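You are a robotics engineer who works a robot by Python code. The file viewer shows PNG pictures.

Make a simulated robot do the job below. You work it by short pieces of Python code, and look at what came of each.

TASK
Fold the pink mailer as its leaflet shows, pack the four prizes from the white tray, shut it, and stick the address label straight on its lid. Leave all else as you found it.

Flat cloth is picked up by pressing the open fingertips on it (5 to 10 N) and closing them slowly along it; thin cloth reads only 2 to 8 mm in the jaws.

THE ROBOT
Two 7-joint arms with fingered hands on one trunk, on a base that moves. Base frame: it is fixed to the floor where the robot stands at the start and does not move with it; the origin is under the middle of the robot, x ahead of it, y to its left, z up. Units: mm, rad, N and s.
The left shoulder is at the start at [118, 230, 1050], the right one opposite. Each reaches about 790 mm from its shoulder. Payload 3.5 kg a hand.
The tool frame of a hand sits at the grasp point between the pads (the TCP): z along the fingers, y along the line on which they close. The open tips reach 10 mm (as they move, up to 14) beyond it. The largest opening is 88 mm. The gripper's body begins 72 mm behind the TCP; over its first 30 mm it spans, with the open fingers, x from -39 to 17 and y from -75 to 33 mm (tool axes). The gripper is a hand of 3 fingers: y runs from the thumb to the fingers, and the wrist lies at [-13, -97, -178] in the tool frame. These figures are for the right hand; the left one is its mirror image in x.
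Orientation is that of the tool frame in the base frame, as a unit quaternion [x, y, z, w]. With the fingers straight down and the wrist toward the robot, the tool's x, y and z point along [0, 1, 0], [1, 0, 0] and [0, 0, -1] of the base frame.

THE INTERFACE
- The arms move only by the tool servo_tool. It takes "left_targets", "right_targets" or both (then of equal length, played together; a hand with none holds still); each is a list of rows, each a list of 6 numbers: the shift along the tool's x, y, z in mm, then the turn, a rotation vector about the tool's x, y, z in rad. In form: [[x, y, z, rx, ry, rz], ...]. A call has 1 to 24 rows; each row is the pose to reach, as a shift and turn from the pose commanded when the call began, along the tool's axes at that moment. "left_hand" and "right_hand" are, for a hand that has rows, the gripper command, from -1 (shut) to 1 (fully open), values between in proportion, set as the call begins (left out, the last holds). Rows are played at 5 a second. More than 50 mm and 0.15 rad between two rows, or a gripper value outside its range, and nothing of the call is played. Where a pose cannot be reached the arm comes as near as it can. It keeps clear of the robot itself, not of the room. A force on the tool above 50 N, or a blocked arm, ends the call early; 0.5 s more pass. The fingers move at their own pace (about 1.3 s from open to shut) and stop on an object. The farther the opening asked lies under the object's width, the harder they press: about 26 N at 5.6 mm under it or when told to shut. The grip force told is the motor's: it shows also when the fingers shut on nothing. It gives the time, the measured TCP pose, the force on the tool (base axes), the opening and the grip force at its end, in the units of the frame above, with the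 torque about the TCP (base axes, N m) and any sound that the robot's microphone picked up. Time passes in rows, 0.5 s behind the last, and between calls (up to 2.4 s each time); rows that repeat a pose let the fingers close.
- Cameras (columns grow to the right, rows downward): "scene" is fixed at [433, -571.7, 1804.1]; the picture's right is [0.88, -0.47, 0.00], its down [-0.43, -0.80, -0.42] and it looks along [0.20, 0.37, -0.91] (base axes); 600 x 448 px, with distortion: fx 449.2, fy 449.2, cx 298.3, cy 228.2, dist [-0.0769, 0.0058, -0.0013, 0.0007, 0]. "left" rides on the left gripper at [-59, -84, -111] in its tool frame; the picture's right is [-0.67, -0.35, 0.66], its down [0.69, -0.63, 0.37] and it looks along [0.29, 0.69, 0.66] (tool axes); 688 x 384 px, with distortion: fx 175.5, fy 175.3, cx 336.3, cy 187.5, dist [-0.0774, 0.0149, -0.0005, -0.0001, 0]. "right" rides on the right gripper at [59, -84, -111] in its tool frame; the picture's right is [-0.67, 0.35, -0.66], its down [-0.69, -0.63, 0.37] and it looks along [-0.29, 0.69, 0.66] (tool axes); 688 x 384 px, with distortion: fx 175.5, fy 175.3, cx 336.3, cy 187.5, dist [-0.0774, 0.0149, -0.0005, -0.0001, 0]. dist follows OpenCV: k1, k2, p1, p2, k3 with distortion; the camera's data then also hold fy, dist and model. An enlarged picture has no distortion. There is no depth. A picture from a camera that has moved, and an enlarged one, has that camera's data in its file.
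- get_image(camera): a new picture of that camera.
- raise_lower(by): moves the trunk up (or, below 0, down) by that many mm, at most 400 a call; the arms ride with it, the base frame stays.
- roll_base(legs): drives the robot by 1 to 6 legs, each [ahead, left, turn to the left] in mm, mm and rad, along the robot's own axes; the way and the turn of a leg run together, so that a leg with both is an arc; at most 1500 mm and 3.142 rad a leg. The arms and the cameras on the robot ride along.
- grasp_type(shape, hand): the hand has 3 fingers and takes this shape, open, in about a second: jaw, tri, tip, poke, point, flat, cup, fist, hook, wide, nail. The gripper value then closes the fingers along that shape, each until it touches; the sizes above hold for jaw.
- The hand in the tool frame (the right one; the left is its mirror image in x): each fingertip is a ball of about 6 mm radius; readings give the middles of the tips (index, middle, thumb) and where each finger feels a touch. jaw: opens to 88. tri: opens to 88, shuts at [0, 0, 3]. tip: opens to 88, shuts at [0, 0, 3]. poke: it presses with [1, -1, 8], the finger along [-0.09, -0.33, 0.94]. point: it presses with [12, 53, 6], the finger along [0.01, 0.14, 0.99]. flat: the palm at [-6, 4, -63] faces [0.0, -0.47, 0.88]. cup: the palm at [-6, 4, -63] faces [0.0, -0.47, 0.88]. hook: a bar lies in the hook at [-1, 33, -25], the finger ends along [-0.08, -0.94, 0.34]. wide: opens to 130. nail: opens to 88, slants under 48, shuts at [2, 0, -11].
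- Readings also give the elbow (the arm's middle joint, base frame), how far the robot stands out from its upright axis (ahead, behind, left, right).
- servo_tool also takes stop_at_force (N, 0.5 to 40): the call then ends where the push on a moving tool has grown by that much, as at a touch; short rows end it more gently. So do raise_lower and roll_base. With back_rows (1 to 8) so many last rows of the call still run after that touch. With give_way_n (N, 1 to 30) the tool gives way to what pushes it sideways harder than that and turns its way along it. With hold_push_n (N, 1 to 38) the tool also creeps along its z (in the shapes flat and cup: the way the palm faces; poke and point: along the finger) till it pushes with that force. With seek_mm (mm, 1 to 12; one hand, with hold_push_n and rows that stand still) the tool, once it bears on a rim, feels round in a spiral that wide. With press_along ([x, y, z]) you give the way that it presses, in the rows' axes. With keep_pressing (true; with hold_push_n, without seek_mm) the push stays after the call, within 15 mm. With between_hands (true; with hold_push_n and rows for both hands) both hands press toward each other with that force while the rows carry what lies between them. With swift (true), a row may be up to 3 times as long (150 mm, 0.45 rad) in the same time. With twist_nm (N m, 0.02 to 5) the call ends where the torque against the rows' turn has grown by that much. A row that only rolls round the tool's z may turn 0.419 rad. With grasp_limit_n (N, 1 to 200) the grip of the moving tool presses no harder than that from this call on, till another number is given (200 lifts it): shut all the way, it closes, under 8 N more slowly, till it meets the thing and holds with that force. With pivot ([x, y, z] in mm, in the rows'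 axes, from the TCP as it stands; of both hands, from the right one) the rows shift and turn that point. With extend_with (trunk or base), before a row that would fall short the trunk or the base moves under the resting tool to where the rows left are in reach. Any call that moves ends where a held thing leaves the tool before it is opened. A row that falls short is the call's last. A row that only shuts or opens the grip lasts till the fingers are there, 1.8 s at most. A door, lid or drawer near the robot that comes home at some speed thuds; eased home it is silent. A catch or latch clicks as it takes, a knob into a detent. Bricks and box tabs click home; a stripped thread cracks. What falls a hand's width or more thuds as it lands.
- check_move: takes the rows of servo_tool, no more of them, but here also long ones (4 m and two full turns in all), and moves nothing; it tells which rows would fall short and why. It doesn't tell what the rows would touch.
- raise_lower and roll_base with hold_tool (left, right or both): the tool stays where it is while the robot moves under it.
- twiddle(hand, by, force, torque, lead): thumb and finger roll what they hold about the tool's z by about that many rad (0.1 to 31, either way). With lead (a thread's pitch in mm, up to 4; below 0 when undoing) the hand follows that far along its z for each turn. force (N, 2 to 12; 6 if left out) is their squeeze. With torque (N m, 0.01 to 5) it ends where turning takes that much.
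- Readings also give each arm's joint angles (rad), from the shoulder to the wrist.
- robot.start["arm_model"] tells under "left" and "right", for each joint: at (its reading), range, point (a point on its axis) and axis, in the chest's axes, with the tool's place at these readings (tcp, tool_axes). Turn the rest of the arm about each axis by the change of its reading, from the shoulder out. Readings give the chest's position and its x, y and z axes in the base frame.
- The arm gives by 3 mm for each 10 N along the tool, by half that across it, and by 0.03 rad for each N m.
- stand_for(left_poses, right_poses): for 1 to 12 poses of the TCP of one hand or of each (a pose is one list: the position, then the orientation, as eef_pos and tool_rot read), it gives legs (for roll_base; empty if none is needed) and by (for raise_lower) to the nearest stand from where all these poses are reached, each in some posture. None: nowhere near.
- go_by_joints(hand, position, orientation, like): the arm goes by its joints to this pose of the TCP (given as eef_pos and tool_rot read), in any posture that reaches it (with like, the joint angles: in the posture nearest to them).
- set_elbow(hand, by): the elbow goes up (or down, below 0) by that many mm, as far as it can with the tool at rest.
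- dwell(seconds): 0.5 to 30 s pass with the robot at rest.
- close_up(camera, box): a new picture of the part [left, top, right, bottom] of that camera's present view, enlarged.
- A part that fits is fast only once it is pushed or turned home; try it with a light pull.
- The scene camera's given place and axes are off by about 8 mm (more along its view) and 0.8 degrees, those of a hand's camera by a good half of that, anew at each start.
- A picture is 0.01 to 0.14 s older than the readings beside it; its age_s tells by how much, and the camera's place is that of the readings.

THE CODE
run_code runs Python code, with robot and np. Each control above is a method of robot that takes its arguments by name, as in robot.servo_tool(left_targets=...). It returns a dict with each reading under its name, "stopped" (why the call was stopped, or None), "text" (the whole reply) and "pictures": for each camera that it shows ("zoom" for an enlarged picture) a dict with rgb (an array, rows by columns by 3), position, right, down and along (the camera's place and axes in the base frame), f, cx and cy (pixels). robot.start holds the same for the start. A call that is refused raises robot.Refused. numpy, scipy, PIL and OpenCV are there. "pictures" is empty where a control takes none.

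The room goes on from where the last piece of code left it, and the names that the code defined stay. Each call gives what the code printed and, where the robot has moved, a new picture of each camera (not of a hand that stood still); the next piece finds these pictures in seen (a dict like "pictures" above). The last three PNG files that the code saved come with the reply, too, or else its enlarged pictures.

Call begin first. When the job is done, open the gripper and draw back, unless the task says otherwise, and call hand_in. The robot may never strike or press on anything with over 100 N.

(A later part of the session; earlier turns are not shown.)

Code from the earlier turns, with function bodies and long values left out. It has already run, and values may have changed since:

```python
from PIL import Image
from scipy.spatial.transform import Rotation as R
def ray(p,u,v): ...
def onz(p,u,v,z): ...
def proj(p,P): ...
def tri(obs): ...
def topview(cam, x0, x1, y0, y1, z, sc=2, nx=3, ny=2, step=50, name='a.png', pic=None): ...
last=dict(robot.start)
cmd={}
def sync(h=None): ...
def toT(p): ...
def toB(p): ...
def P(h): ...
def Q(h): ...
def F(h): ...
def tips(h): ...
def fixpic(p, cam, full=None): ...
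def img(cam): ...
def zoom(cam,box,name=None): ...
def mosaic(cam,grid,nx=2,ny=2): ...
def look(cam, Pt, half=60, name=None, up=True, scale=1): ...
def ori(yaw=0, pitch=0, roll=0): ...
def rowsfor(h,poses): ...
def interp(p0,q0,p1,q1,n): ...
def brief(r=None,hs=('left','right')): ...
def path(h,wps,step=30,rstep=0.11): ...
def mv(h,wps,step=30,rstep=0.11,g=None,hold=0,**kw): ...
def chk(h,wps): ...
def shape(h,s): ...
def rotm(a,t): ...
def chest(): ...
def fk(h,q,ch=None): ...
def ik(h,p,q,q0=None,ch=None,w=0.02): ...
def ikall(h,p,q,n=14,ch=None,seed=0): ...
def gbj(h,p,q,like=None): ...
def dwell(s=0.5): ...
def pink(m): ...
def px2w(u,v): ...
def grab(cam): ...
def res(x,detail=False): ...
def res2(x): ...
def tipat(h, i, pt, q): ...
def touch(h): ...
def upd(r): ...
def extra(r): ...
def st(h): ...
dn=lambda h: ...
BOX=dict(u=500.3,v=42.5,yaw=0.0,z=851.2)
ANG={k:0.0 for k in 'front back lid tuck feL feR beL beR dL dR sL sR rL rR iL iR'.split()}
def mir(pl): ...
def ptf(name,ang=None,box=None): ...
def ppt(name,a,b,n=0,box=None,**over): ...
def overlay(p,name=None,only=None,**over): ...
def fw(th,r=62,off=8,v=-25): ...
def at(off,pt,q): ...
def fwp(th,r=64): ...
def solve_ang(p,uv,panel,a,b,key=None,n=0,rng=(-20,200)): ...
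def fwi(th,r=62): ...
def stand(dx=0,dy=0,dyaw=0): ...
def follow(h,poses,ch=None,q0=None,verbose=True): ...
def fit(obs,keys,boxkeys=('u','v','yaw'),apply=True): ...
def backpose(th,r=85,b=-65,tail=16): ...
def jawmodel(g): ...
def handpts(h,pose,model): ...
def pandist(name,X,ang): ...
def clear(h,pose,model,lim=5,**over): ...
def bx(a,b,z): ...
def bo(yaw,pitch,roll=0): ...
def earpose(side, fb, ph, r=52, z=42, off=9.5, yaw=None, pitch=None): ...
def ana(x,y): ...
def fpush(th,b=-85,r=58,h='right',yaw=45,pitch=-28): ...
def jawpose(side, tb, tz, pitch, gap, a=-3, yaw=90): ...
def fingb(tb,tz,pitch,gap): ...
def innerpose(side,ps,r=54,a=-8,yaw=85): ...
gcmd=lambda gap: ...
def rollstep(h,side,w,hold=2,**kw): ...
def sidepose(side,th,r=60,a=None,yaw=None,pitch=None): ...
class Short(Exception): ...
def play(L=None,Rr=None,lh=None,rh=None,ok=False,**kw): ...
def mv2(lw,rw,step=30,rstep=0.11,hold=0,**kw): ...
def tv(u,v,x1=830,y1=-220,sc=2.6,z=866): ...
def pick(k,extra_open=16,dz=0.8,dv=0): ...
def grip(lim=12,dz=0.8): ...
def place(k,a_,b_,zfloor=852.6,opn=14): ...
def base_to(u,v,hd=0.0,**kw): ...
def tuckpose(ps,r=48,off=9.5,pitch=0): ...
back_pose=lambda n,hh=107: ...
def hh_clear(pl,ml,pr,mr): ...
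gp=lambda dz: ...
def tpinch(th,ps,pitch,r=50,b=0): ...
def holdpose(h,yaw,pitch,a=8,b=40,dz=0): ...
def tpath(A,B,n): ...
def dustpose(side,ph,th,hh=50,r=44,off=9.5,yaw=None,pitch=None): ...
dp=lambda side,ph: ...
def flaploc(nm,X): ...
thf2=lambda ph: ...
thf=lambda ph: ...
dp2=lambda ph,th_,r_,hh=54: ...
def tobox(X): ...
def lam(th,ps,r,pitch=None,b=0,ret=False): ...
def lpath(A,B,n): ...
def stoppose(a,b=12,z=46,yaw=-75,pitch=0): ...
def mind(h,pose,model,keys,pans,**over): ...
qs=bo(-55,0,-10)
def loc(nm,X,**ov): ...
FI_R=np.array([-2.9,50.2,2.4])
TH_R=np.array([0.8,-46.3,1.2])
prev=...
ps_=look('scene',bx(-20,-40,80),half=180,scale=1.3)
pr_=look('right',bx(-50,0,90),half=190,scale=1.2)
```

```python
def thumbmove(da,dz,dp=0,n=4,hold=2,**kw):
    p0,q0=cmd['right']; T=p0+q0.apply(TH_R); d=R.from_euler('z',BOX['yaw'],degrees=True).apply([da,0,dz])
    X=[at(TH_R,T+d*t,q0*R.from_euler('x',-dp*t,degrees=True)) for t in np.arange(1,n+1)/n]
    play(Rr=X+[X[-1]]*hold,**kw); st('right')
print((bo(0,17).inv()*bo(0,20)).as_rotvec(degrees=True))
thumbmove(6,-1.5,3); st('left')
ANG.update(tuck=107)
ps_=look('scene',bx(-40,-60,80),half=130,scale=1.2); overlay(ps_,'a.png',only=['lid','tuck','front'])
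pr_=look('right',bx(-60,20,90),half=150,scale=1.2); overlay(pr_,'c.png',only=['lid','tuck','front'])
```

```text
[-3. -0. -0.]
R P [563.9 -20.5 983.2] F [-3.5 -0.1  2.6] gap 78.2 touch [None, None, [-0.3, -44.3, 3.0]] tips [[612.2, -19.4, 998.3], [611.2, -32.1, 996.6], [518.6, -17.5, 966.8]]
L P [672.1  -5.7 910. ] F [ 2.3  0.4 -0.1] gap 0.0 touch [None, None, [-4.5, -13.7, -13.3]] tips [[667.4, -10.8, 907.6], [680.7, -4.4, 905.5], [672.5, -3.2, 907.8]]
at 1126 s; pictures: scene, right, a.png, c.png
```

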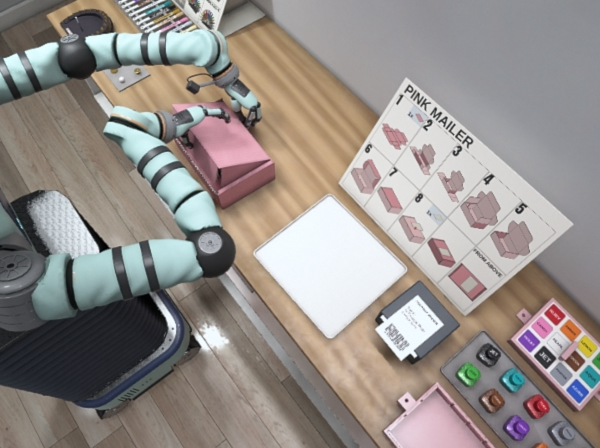

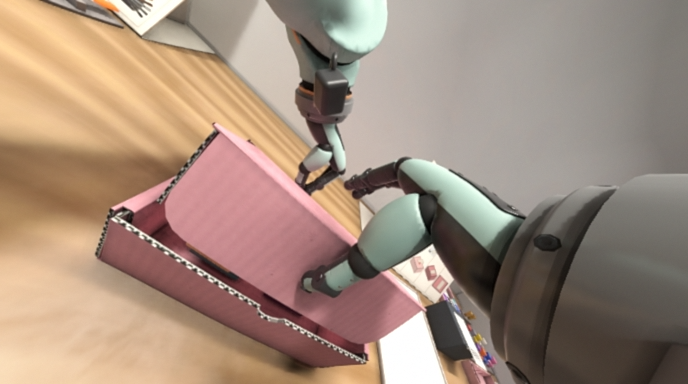

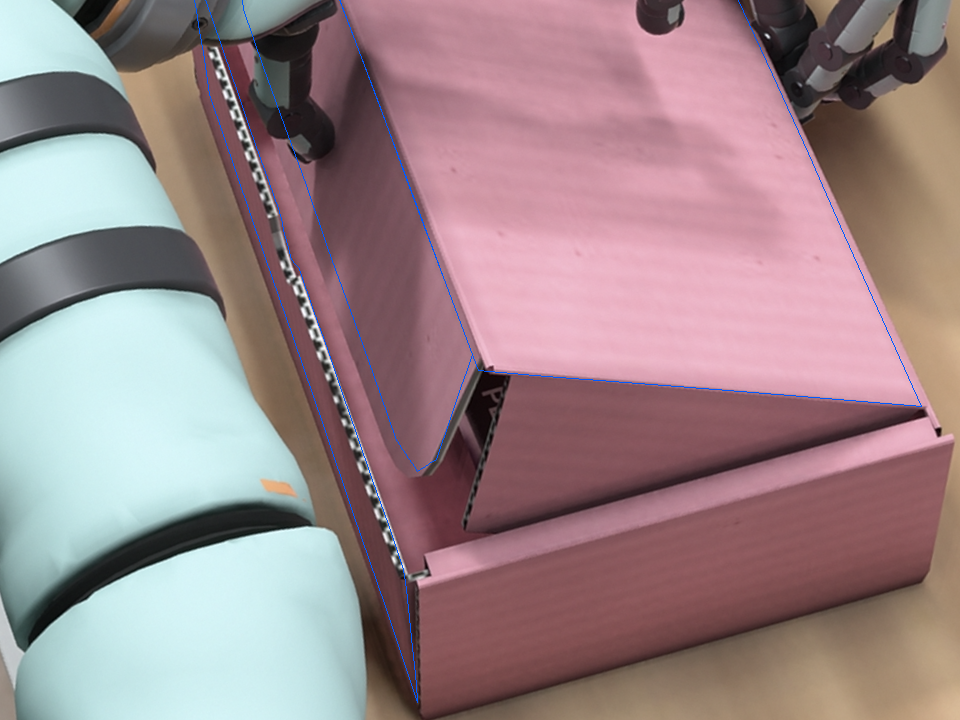

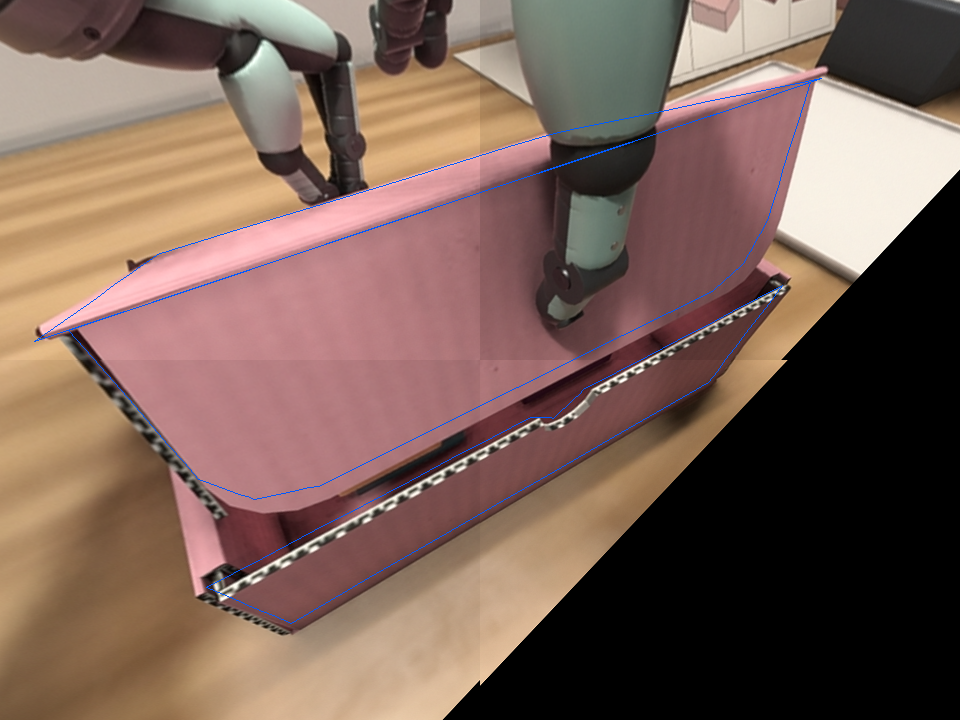

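```python
thumbmove(-2.5,-16,4,n=8,stop_at_force=5); st('left')
ANG.update(lid=64,tuck=106)
ps_=look('scene',bx(-40,-60,80),half=130,scale=1.2); overlay(ps_,'a.png',only=['lid','tuck','front'])
pr_=look('right',bx(-60,20,90),half=150,scale=1.2); overlay(pr_,'c.png',only=['lid','tuck','front'])
```

```text
R P [560.4 -18.8 970.4] F [-2.9 -0.7  1.4] gap 78.2 touch [None, None, [0.5, -43.3, 2.6]] tips [[607.4, -17.3, 989.0], [606.6, -30.1, 987.3], [517.1, -15.0, 951.3]]
L P [672.1  -5.8 910. ] F [2.3 1.2 0.2] gap 0.0 touch [None, None, [-4.6, -13.9, -13.7]] tips [[667.4, -10.9, 907.6], [680.7, -4.5, 905.5], [672.4, -3.3, 907.8]]
at 1132 s; pictures: scene, right, a.png, c.png
```

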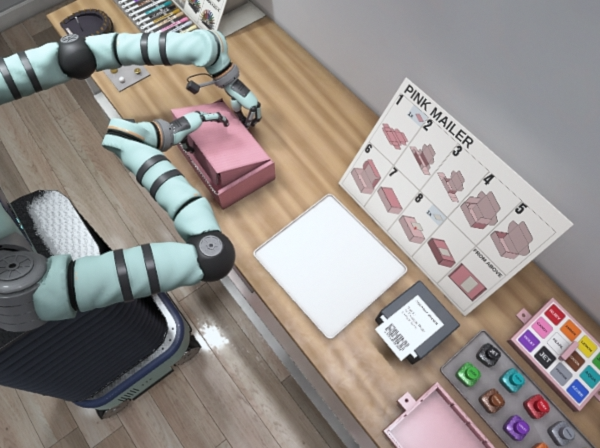

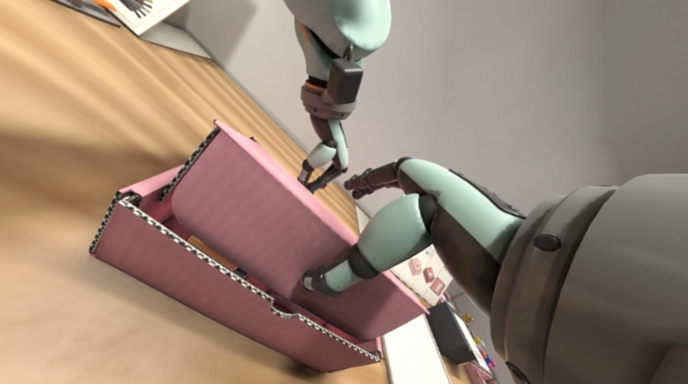

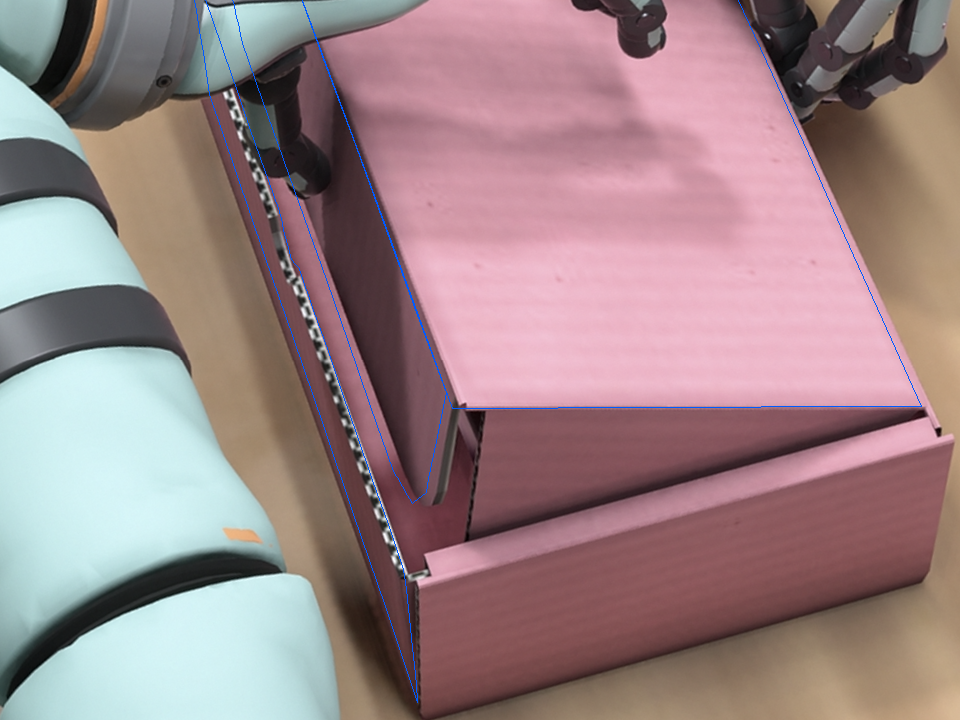

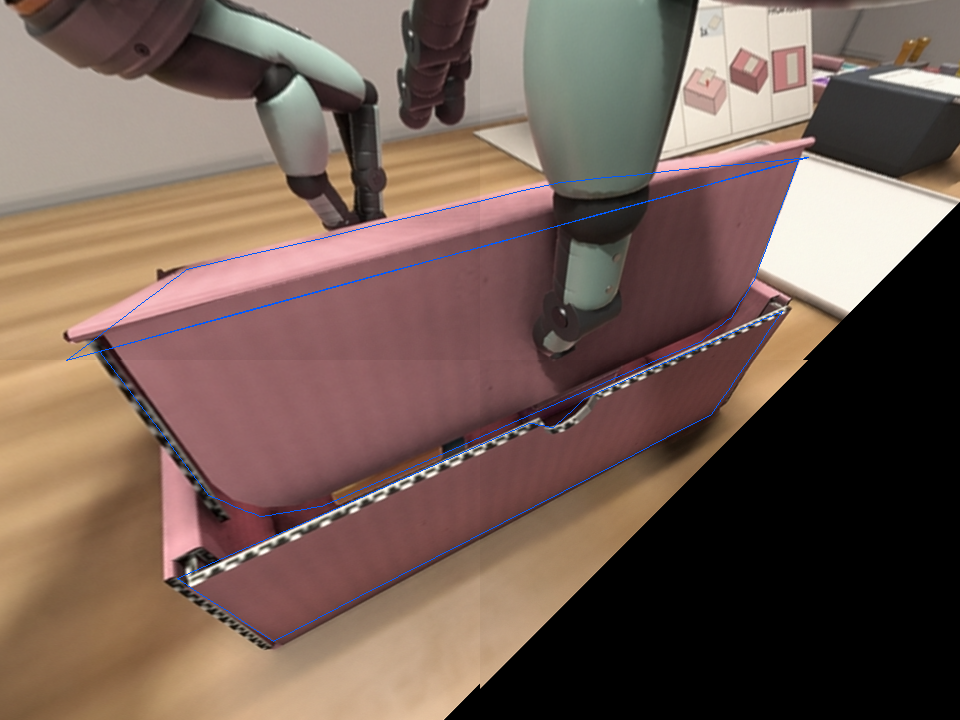

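```python
thumbmove(-2.5,-16,3,n=8,stop_at_force=5); st('left')
ANG.update(lid=68,tuck=107)
ps_=look('scene',bx(-40,-60,80),half=130,scale=1.2); overlay(ps_,'a.png',only=['lid','tuck','front'])
pr_=look('right',bx(-60,20,90),half=150,scale=1.2); overlay(pr_,'c.png',only=['lid','tuck','front'])
```

```text
R P [557.2 -19.8 954.9] F [-3.5  0.8  1.6] gap 78.2 touch [None, None, [1.8, -42.8, 2.2]] tips [[603.3, -18.6, 975.9], [602.4, -31.3, 974.2], [515.1, -15.8, 933.6]]
L P [672.1  -5.8 910. ] F [3.5 0.2 0.6] gap 0.0 touch [None, None, [-4.2, -13.9, -12.8]] tips [[667.4, -10.9, 907.6], [680.7, -4.5, 905.5], [672.4, -3.3, 907.8]]
at 1139 s; pictures: scene, right, a.png, c.png
```

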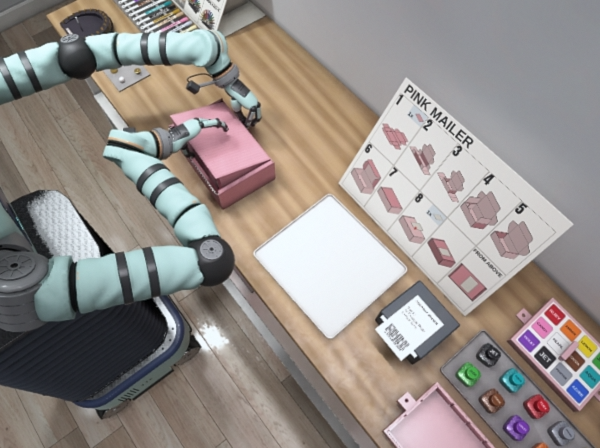

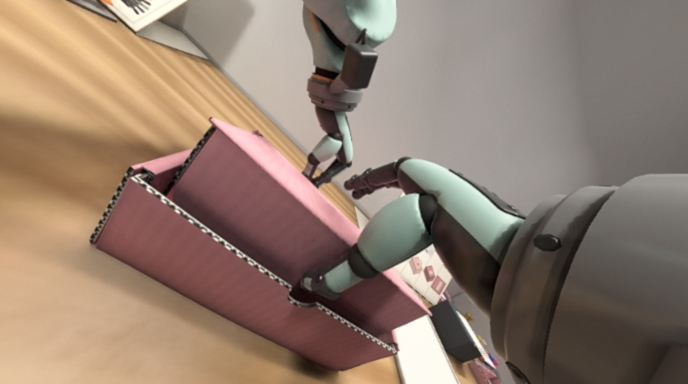

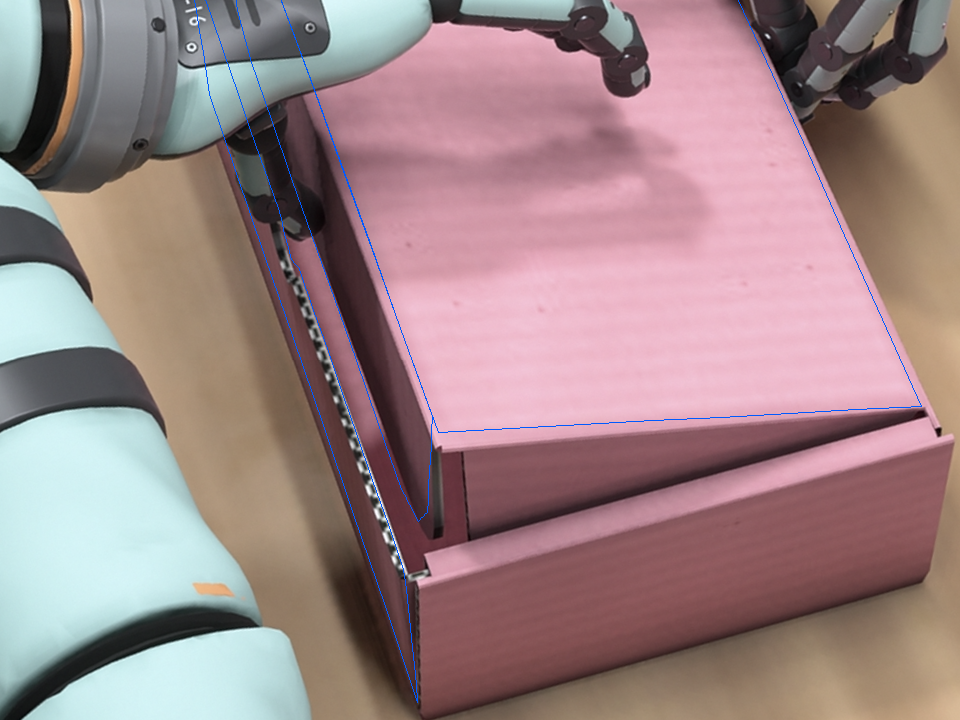

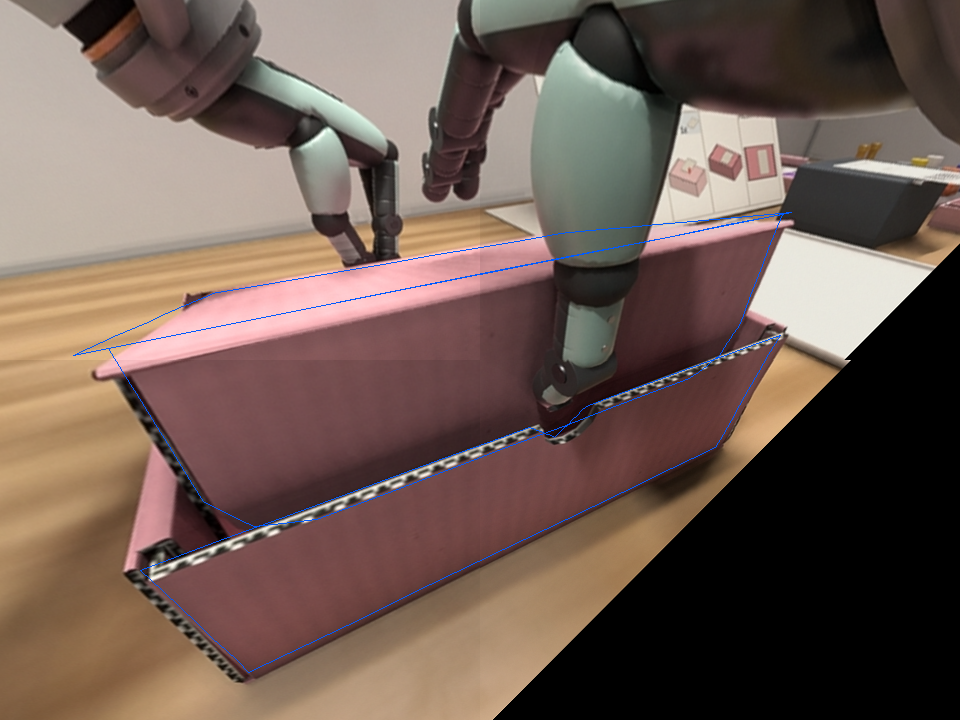

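```python
thumbmove(-16,4,0,n=8)
ANG.update(lid=70,tuck=100)
ps_=look('scene',bx(-40,-60,80),half=130,scale=1.2); overlay(ps_,'a.png',only=['lid','tuck','front'])
pr_=look('right',bx(-60,20,90),half=150,scale=1.2); overlay(pr_,'c.png',only=['lid','tuck','front'])
```

```text
R P [543.8 -18.8 960.8] F [-0.2 -0.5  0.3] gap 82.8 touch None tips [[589.8, -17.7, 982.1], [588.9, -30.5, 980.4], [500.0, -15.1, 937.3]]
at 1144 s; pictures: scene, right, a.png, c.png
```

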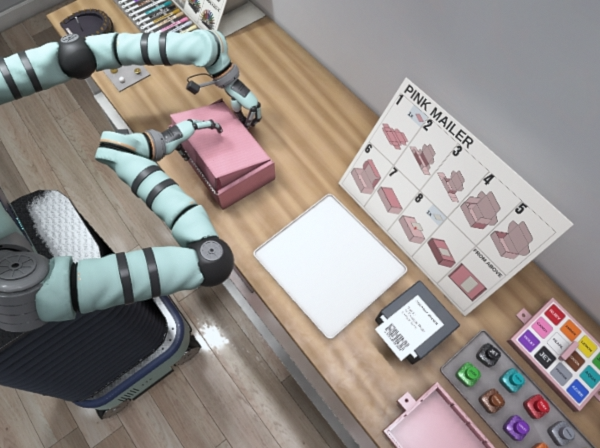

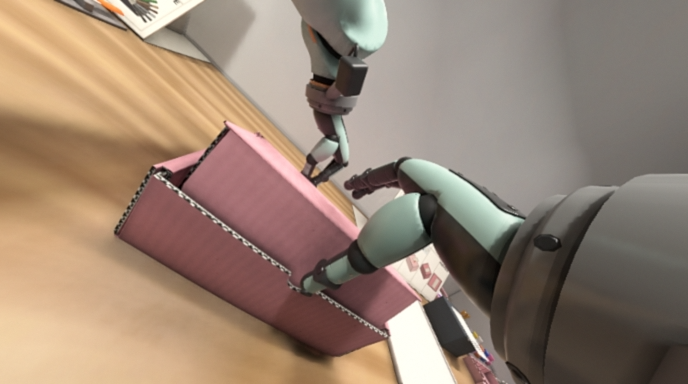

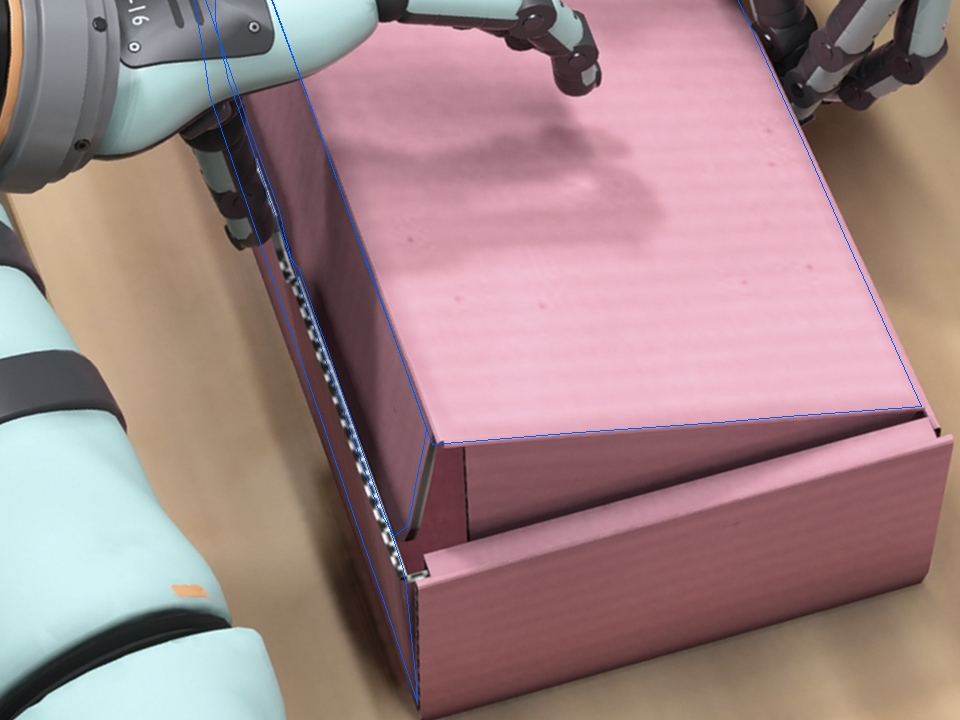

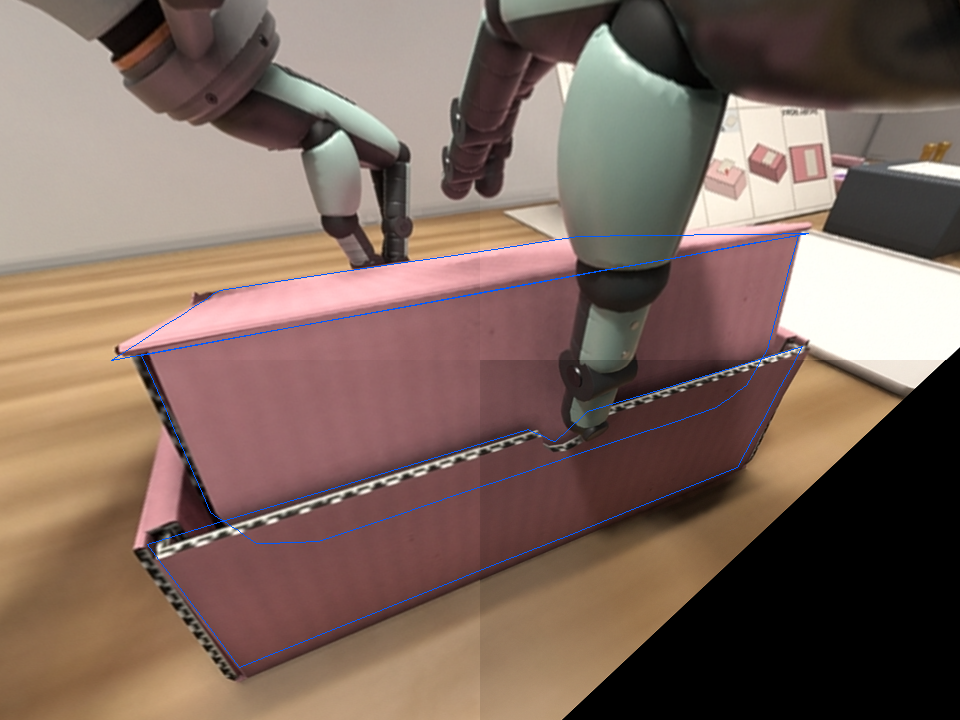

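```python
lp=lambda th,n=-9.3,s=20,b=0: at(FI_R,ppt('lid',292-s,b,n,lid=th),bo(0,5))
p0,q0=cmd['right']
mv('right',[p0+[-25,0,20],lp(70,-22)],step=15); mv('right',[lp(70)],step=4)
for th in (75,80,84):
    mv('right',[lp(th)],step=3,hold=1,stop_at_force=10); print(th,tobox(tips('right')[1]).round(1),F('right').round(1),[l for l in last.get('text','').split('\n') if 'sound' in l.lower()])
ANG.update(lid=84,tuck=90)
ps_=look('scene',bx(0,-30,70),half=170,scale=1.2); overlay(ps_,'a.png',only=['lid','front'])
pr_=look('right',bx(-40,20,70),half=150,scale=1.2,name='c.png')
```

```text
75 [-47.8  -7.6 109. ] [1.  1.  2.3] []
80 [-49.1  -8.2  96.3] [0.2 0.3 1.6] []
84 [-53.2  -4.9  89.9] [-0.1 -0.3  0.8] []
at 1150 s; pictures: scene, right, a.png, c.png
```

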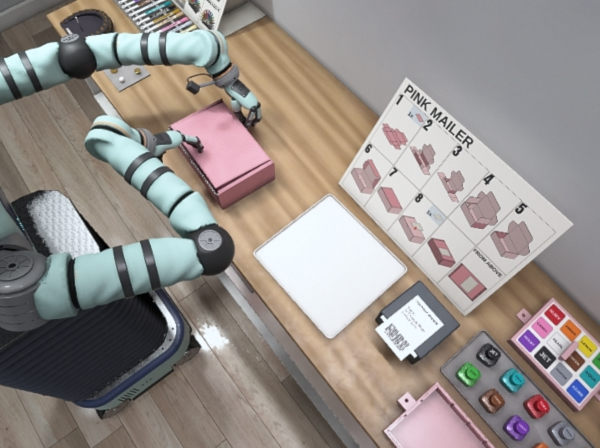

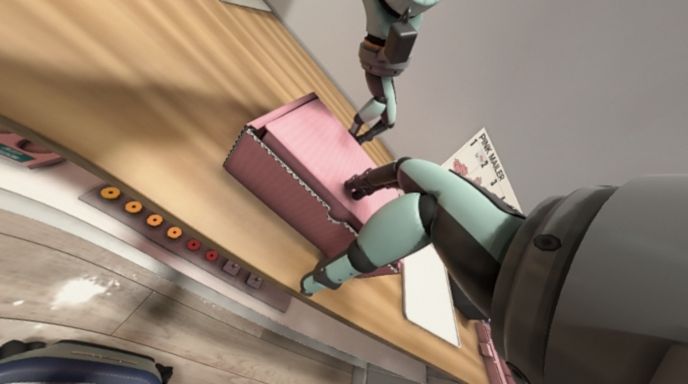

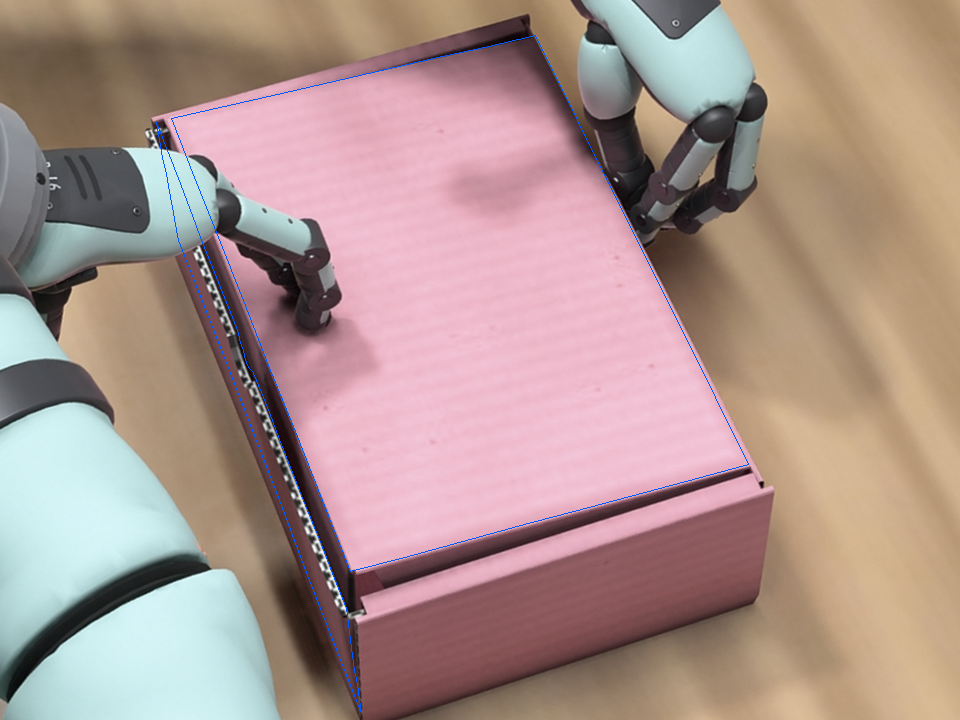

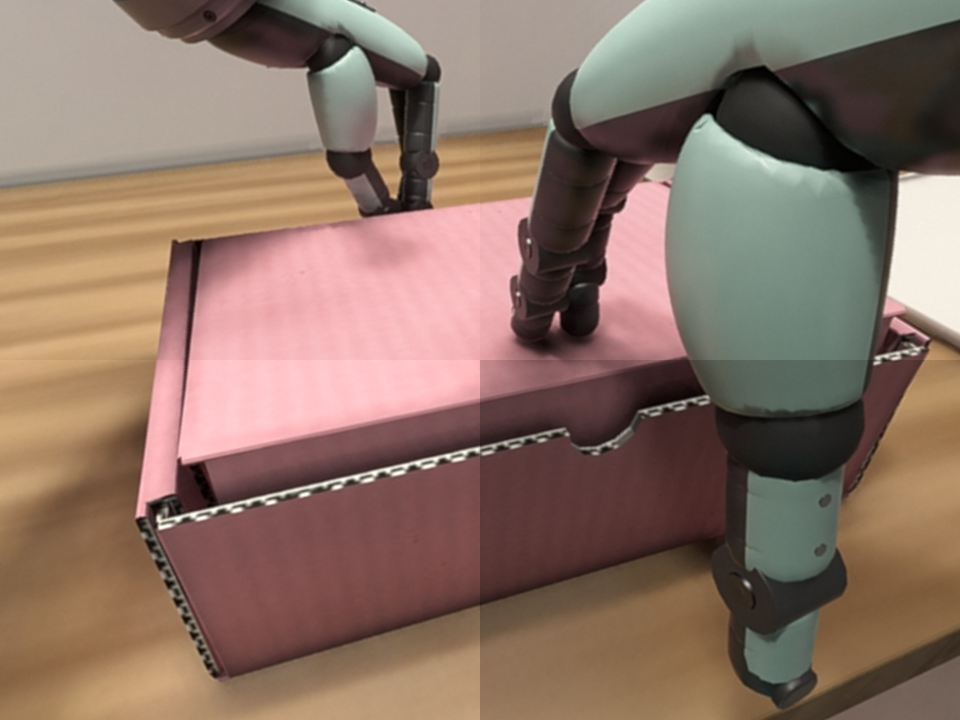

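```python
for k in range(6):
    p0,q0=cmd['right']
    r=mv('right',[p0+[0,0,-3]],step=1.5,hold=2,stop_at_force=8); print(tobox(tips('right')[1]).round(1),F('right').round(1),[l for l in r['text'].split('\n') if 'sound' in l.lower() or 'click' in l.lower()])
    if F('right')[2]>6 or r['stopped']: break
pr_=look('right',bx(-40,20,70),half=150,scale=1.2,name='b.png')
p0,q0=cmd['right']; mv('right',[p0+[0,0,25]],step=3,hold=3)
ANG.update(lid=87.4,tuck=87)
ps_=look('scene',bx(0,-30,70),half=170,scale=1.2); overlay(ps_,'a.png',only=['lid','front'])
pr_=look('right',bx(-40,20,70),half=150,scale=1.2,name='c.png')
```

```text
[-54.2  -5.   86.4] [0.3 1.1 1.6] []
[-53.6  -5.6  83.3] [-0.1  0.1  0.8] []
[-53.4  -5.8  81.7] [ 0.9 -0.2  0.6] []
[-55.1  -6.1  77.2] [-0.7  0.5  1.2] []
[-53.7  -5.3  75.5] [ 0.1 -0.1  2.5] []
[-53.9  -5.8  75.5] [-1.6  1.4  4.7] []
at 1159 s; pictures: scene, right, b.png, a.png, c.png
```

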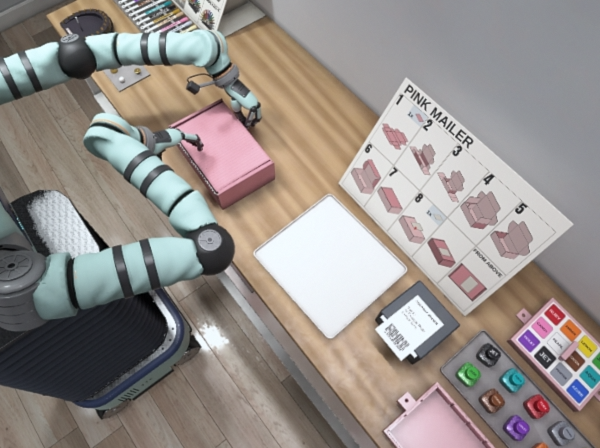

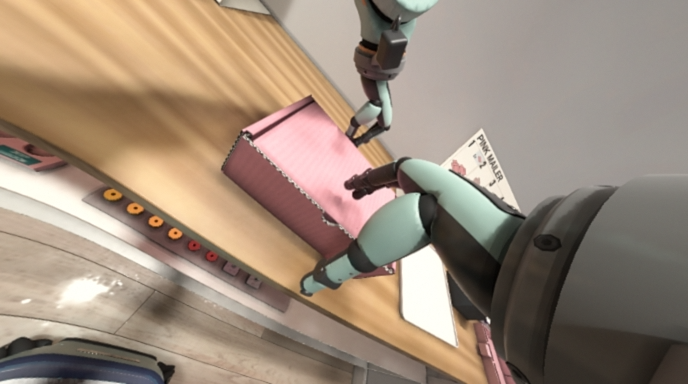

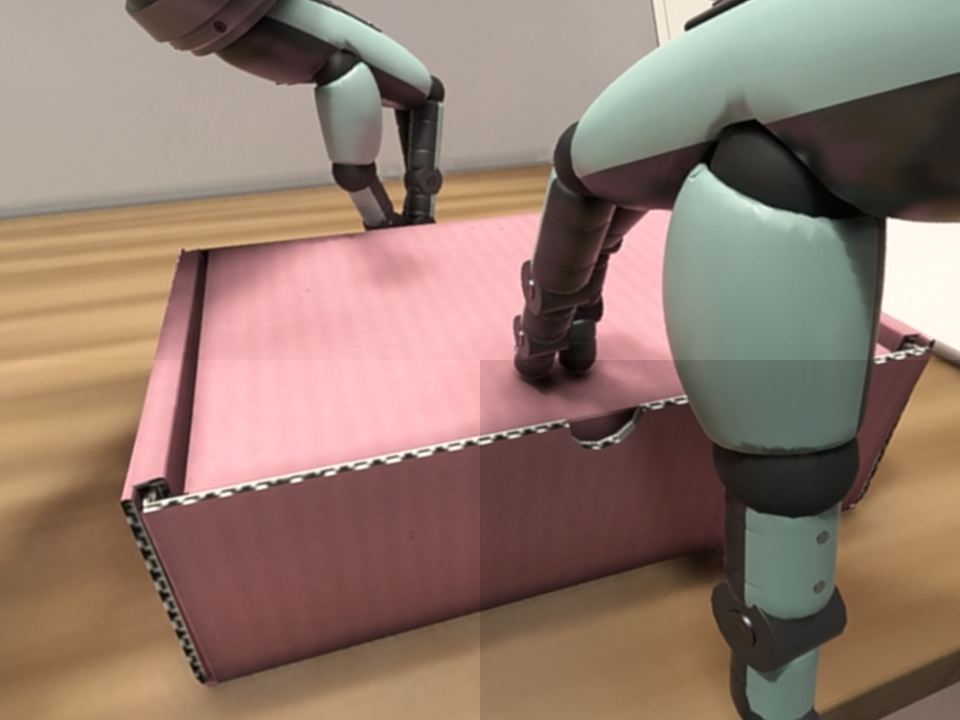

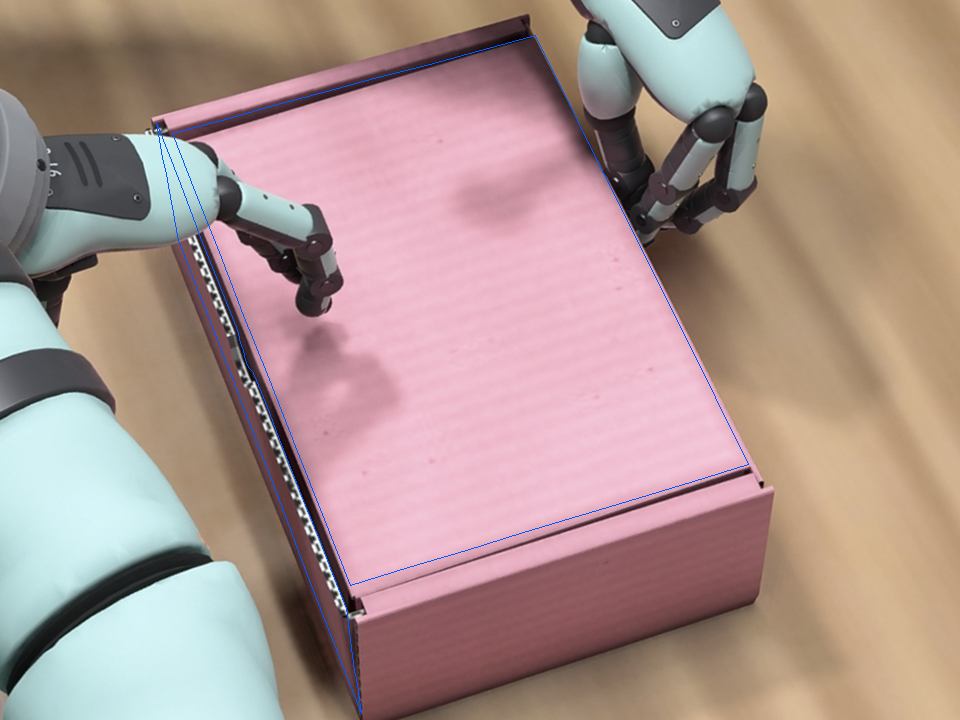

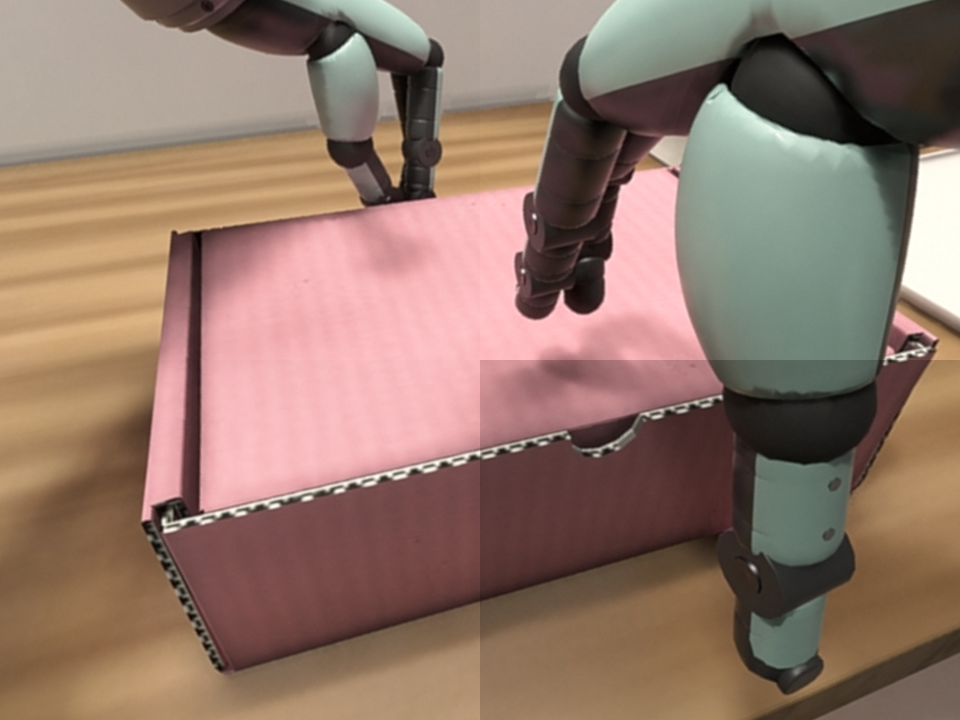

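```python
mv('left',[(bx(100,20,62),qs),(bx(100,30,125),qs),(bx(60,180,170),qs)],step=20)
mv('left',[(np.array([430,260,1090.]),ori(-45,0))])
p0,q0=cmd['right']; mv('right',[p0+[0,0,60],(np.array([480,-300,1080.]),ori(0,10)),(np.array([520,-520,1070.]),ori(-10,10))])
brief()
ps_=look('scene',bx(0,0,70),half=170,scale=1.2,name='a.png')
LP=np.array([655,-605,925.])
ls_=look('scene',LP,half=120,scale=1.3,name='b.png')
lr_=look('right',LP,half=120,scale=1.3,name='c.png')
```

```text
left P [ 430.5  257.5 1087. ] F [ 0.1 -0.5 -0.2] gap 0.0 gf 9.7 err [-1.3 -3.4  0. ] j [ 1.39  1.76 -0.77  2.28  2.27 -1.25  0.53]
right P [ 519.2 -519.4 1068.9] F [ 0.8 -0.9 -0.3] gap 87.4 gf 0.2 err [0. 0. 0.] j [ 0.35  1.25  0.56  1.7   1.66 -1.82  0.73]
at 1170 s; pictures: scene, right, left, a.png, b.png, c.png
```

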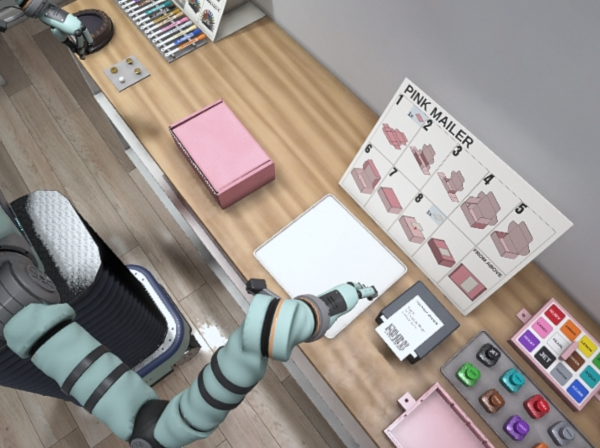

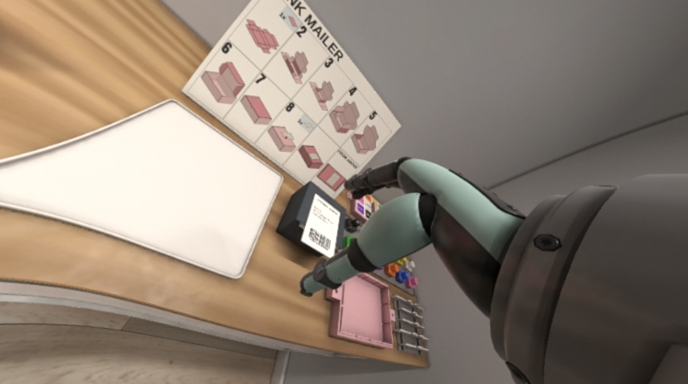

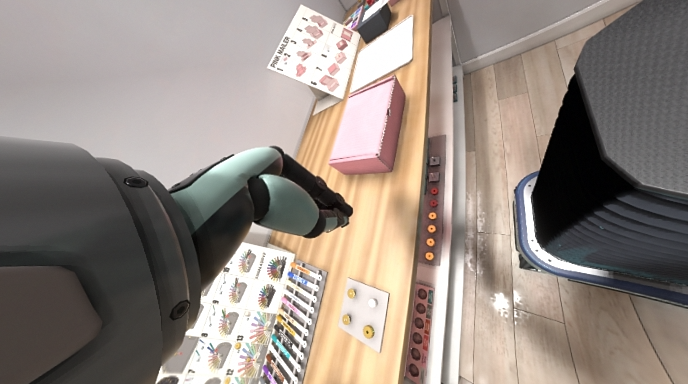

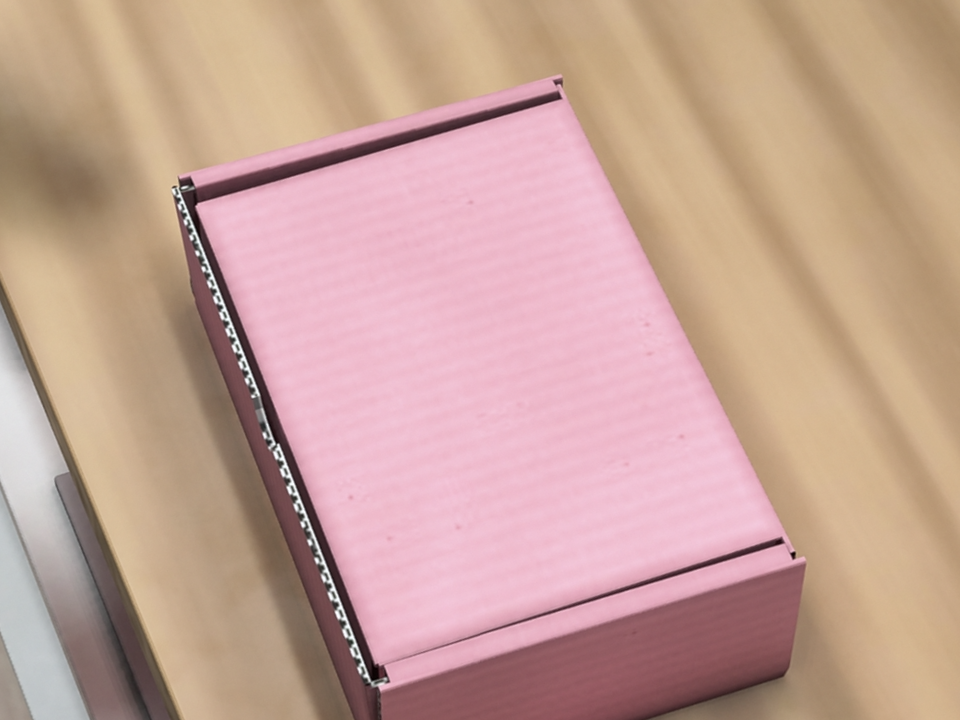

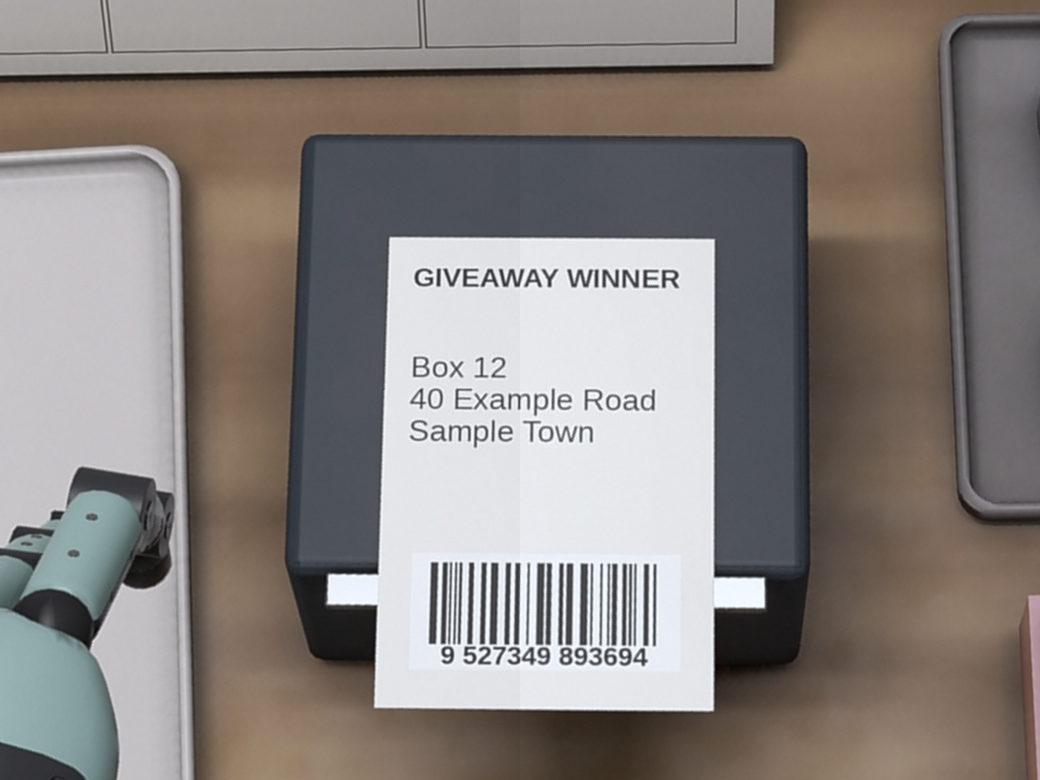

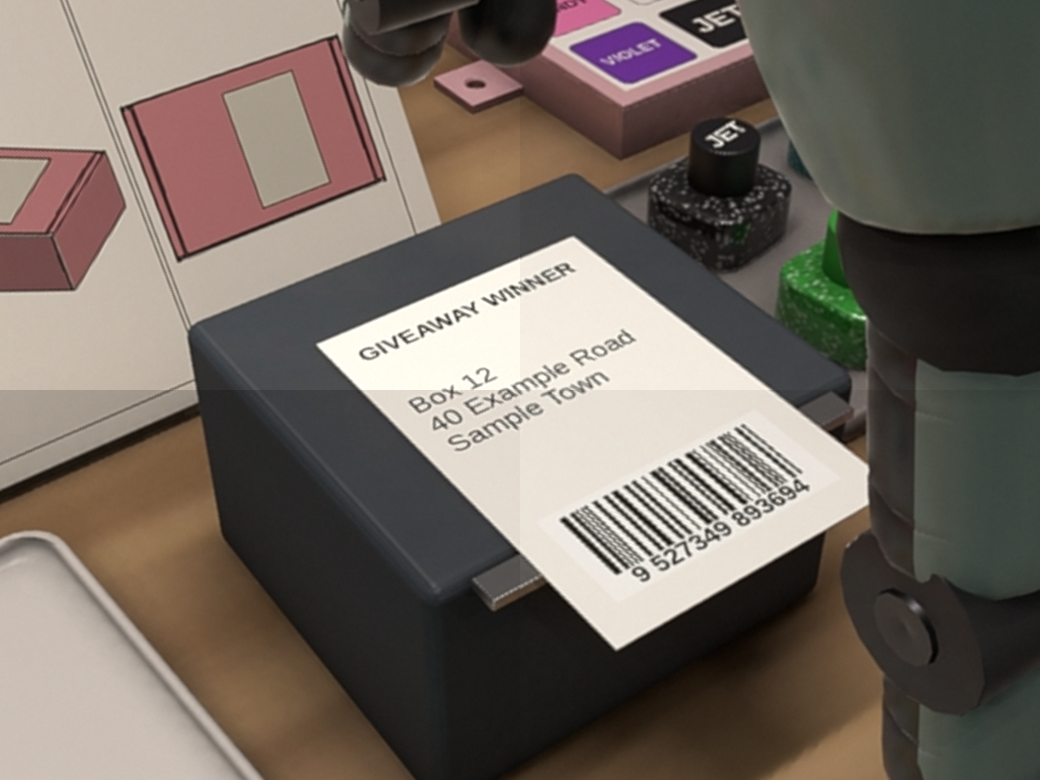

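```python
for nm,a_,b_ in [('FL',(375,708),(617,650)),('BL',(389,237),(317,345)),('BR',(715,240),(576,237)),('barFL',(328,602),(497,602)),('barFR',(765,606),(853,412)),('barBL',(327,575),(472,578))]:
    print(nm,tri([(ls_,*a_),(lr_,*b_)]) if False else '')
```

```text
FL 
BL 
BR 
barFL 
barFR 
barBL
at 1170 s; pictures: none, as the robot has not moved
```

```python
LC={}
for nm,a_,b_ in [('FL',(375,708),(617,650)),('BL',(389,237),(317,345)),('BR',(715,240),(576,237)),('barFL',(328,602),(497,602)),('barFR',(765,606),(853,412)),('barBL',(327,575),(472,578))]:
    X,e=tri([ray(ls_,*a_),ray(lr_,*b_)]); LC[nm]=X; print(nm,X.round(1),np.round(e,1))
zl=np.mean([LC[k][2] for k in ('FL','BL','BR')])
C=np.array([onz(ls_,*p,zl) for p in [(375,708),(713,711),(715,240),(389,237)]]); print(C.round(1),zl)
print([np.linalg.norm(C[i]-C[(i+1)%4]).round(1) for i in range(4)],'yaw',np.degrees(np.arctan2(*(C[3]+C[2]-C[0]-C[1])[1::-1])).round(2))
# leaflet top view
a0=tri([ray(lr_,250,150)]+[ (img('scene')['position'], ray(img('scene'),467,282)[1]) ])[0]
lf=look('right',a0,half=50,scale=1.3,name='a.png'); print(a0)
lf2=look('scene',a0,half=50,scale=1.3,name='b.png')
```

```text
FL [ 579.  -572.3  928.5] [0.7 0.7]
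BL [ 692.4 -574.1  928.7] [0.6 0.6]
BR [ 690.9 -650.2  928.4] [0.5 0.5]
barFL [ 603.8 -561.5  927.4] [0.2 0.2]
barFR [ 602.5 -660.2  926.1] [0.4 0.4]
barBL [ 610.3 -560.9  928.6] [0.9 0.9]
[[ 578.4 -572.7  928.5]
 [ 577.  -648.2  928.5]
 [ 690.4 -650.5  928.5]
 [ 692.1 -574.5  928.5]] 928.5115652064957
[np.float64(75.5), np.float64(113.4), np.float64(76.0), np.float64(113.7)] yaw -1.06
[ 802.52 -616.78  910.33]
at 1170 s; pictures: a.png, b.png
```

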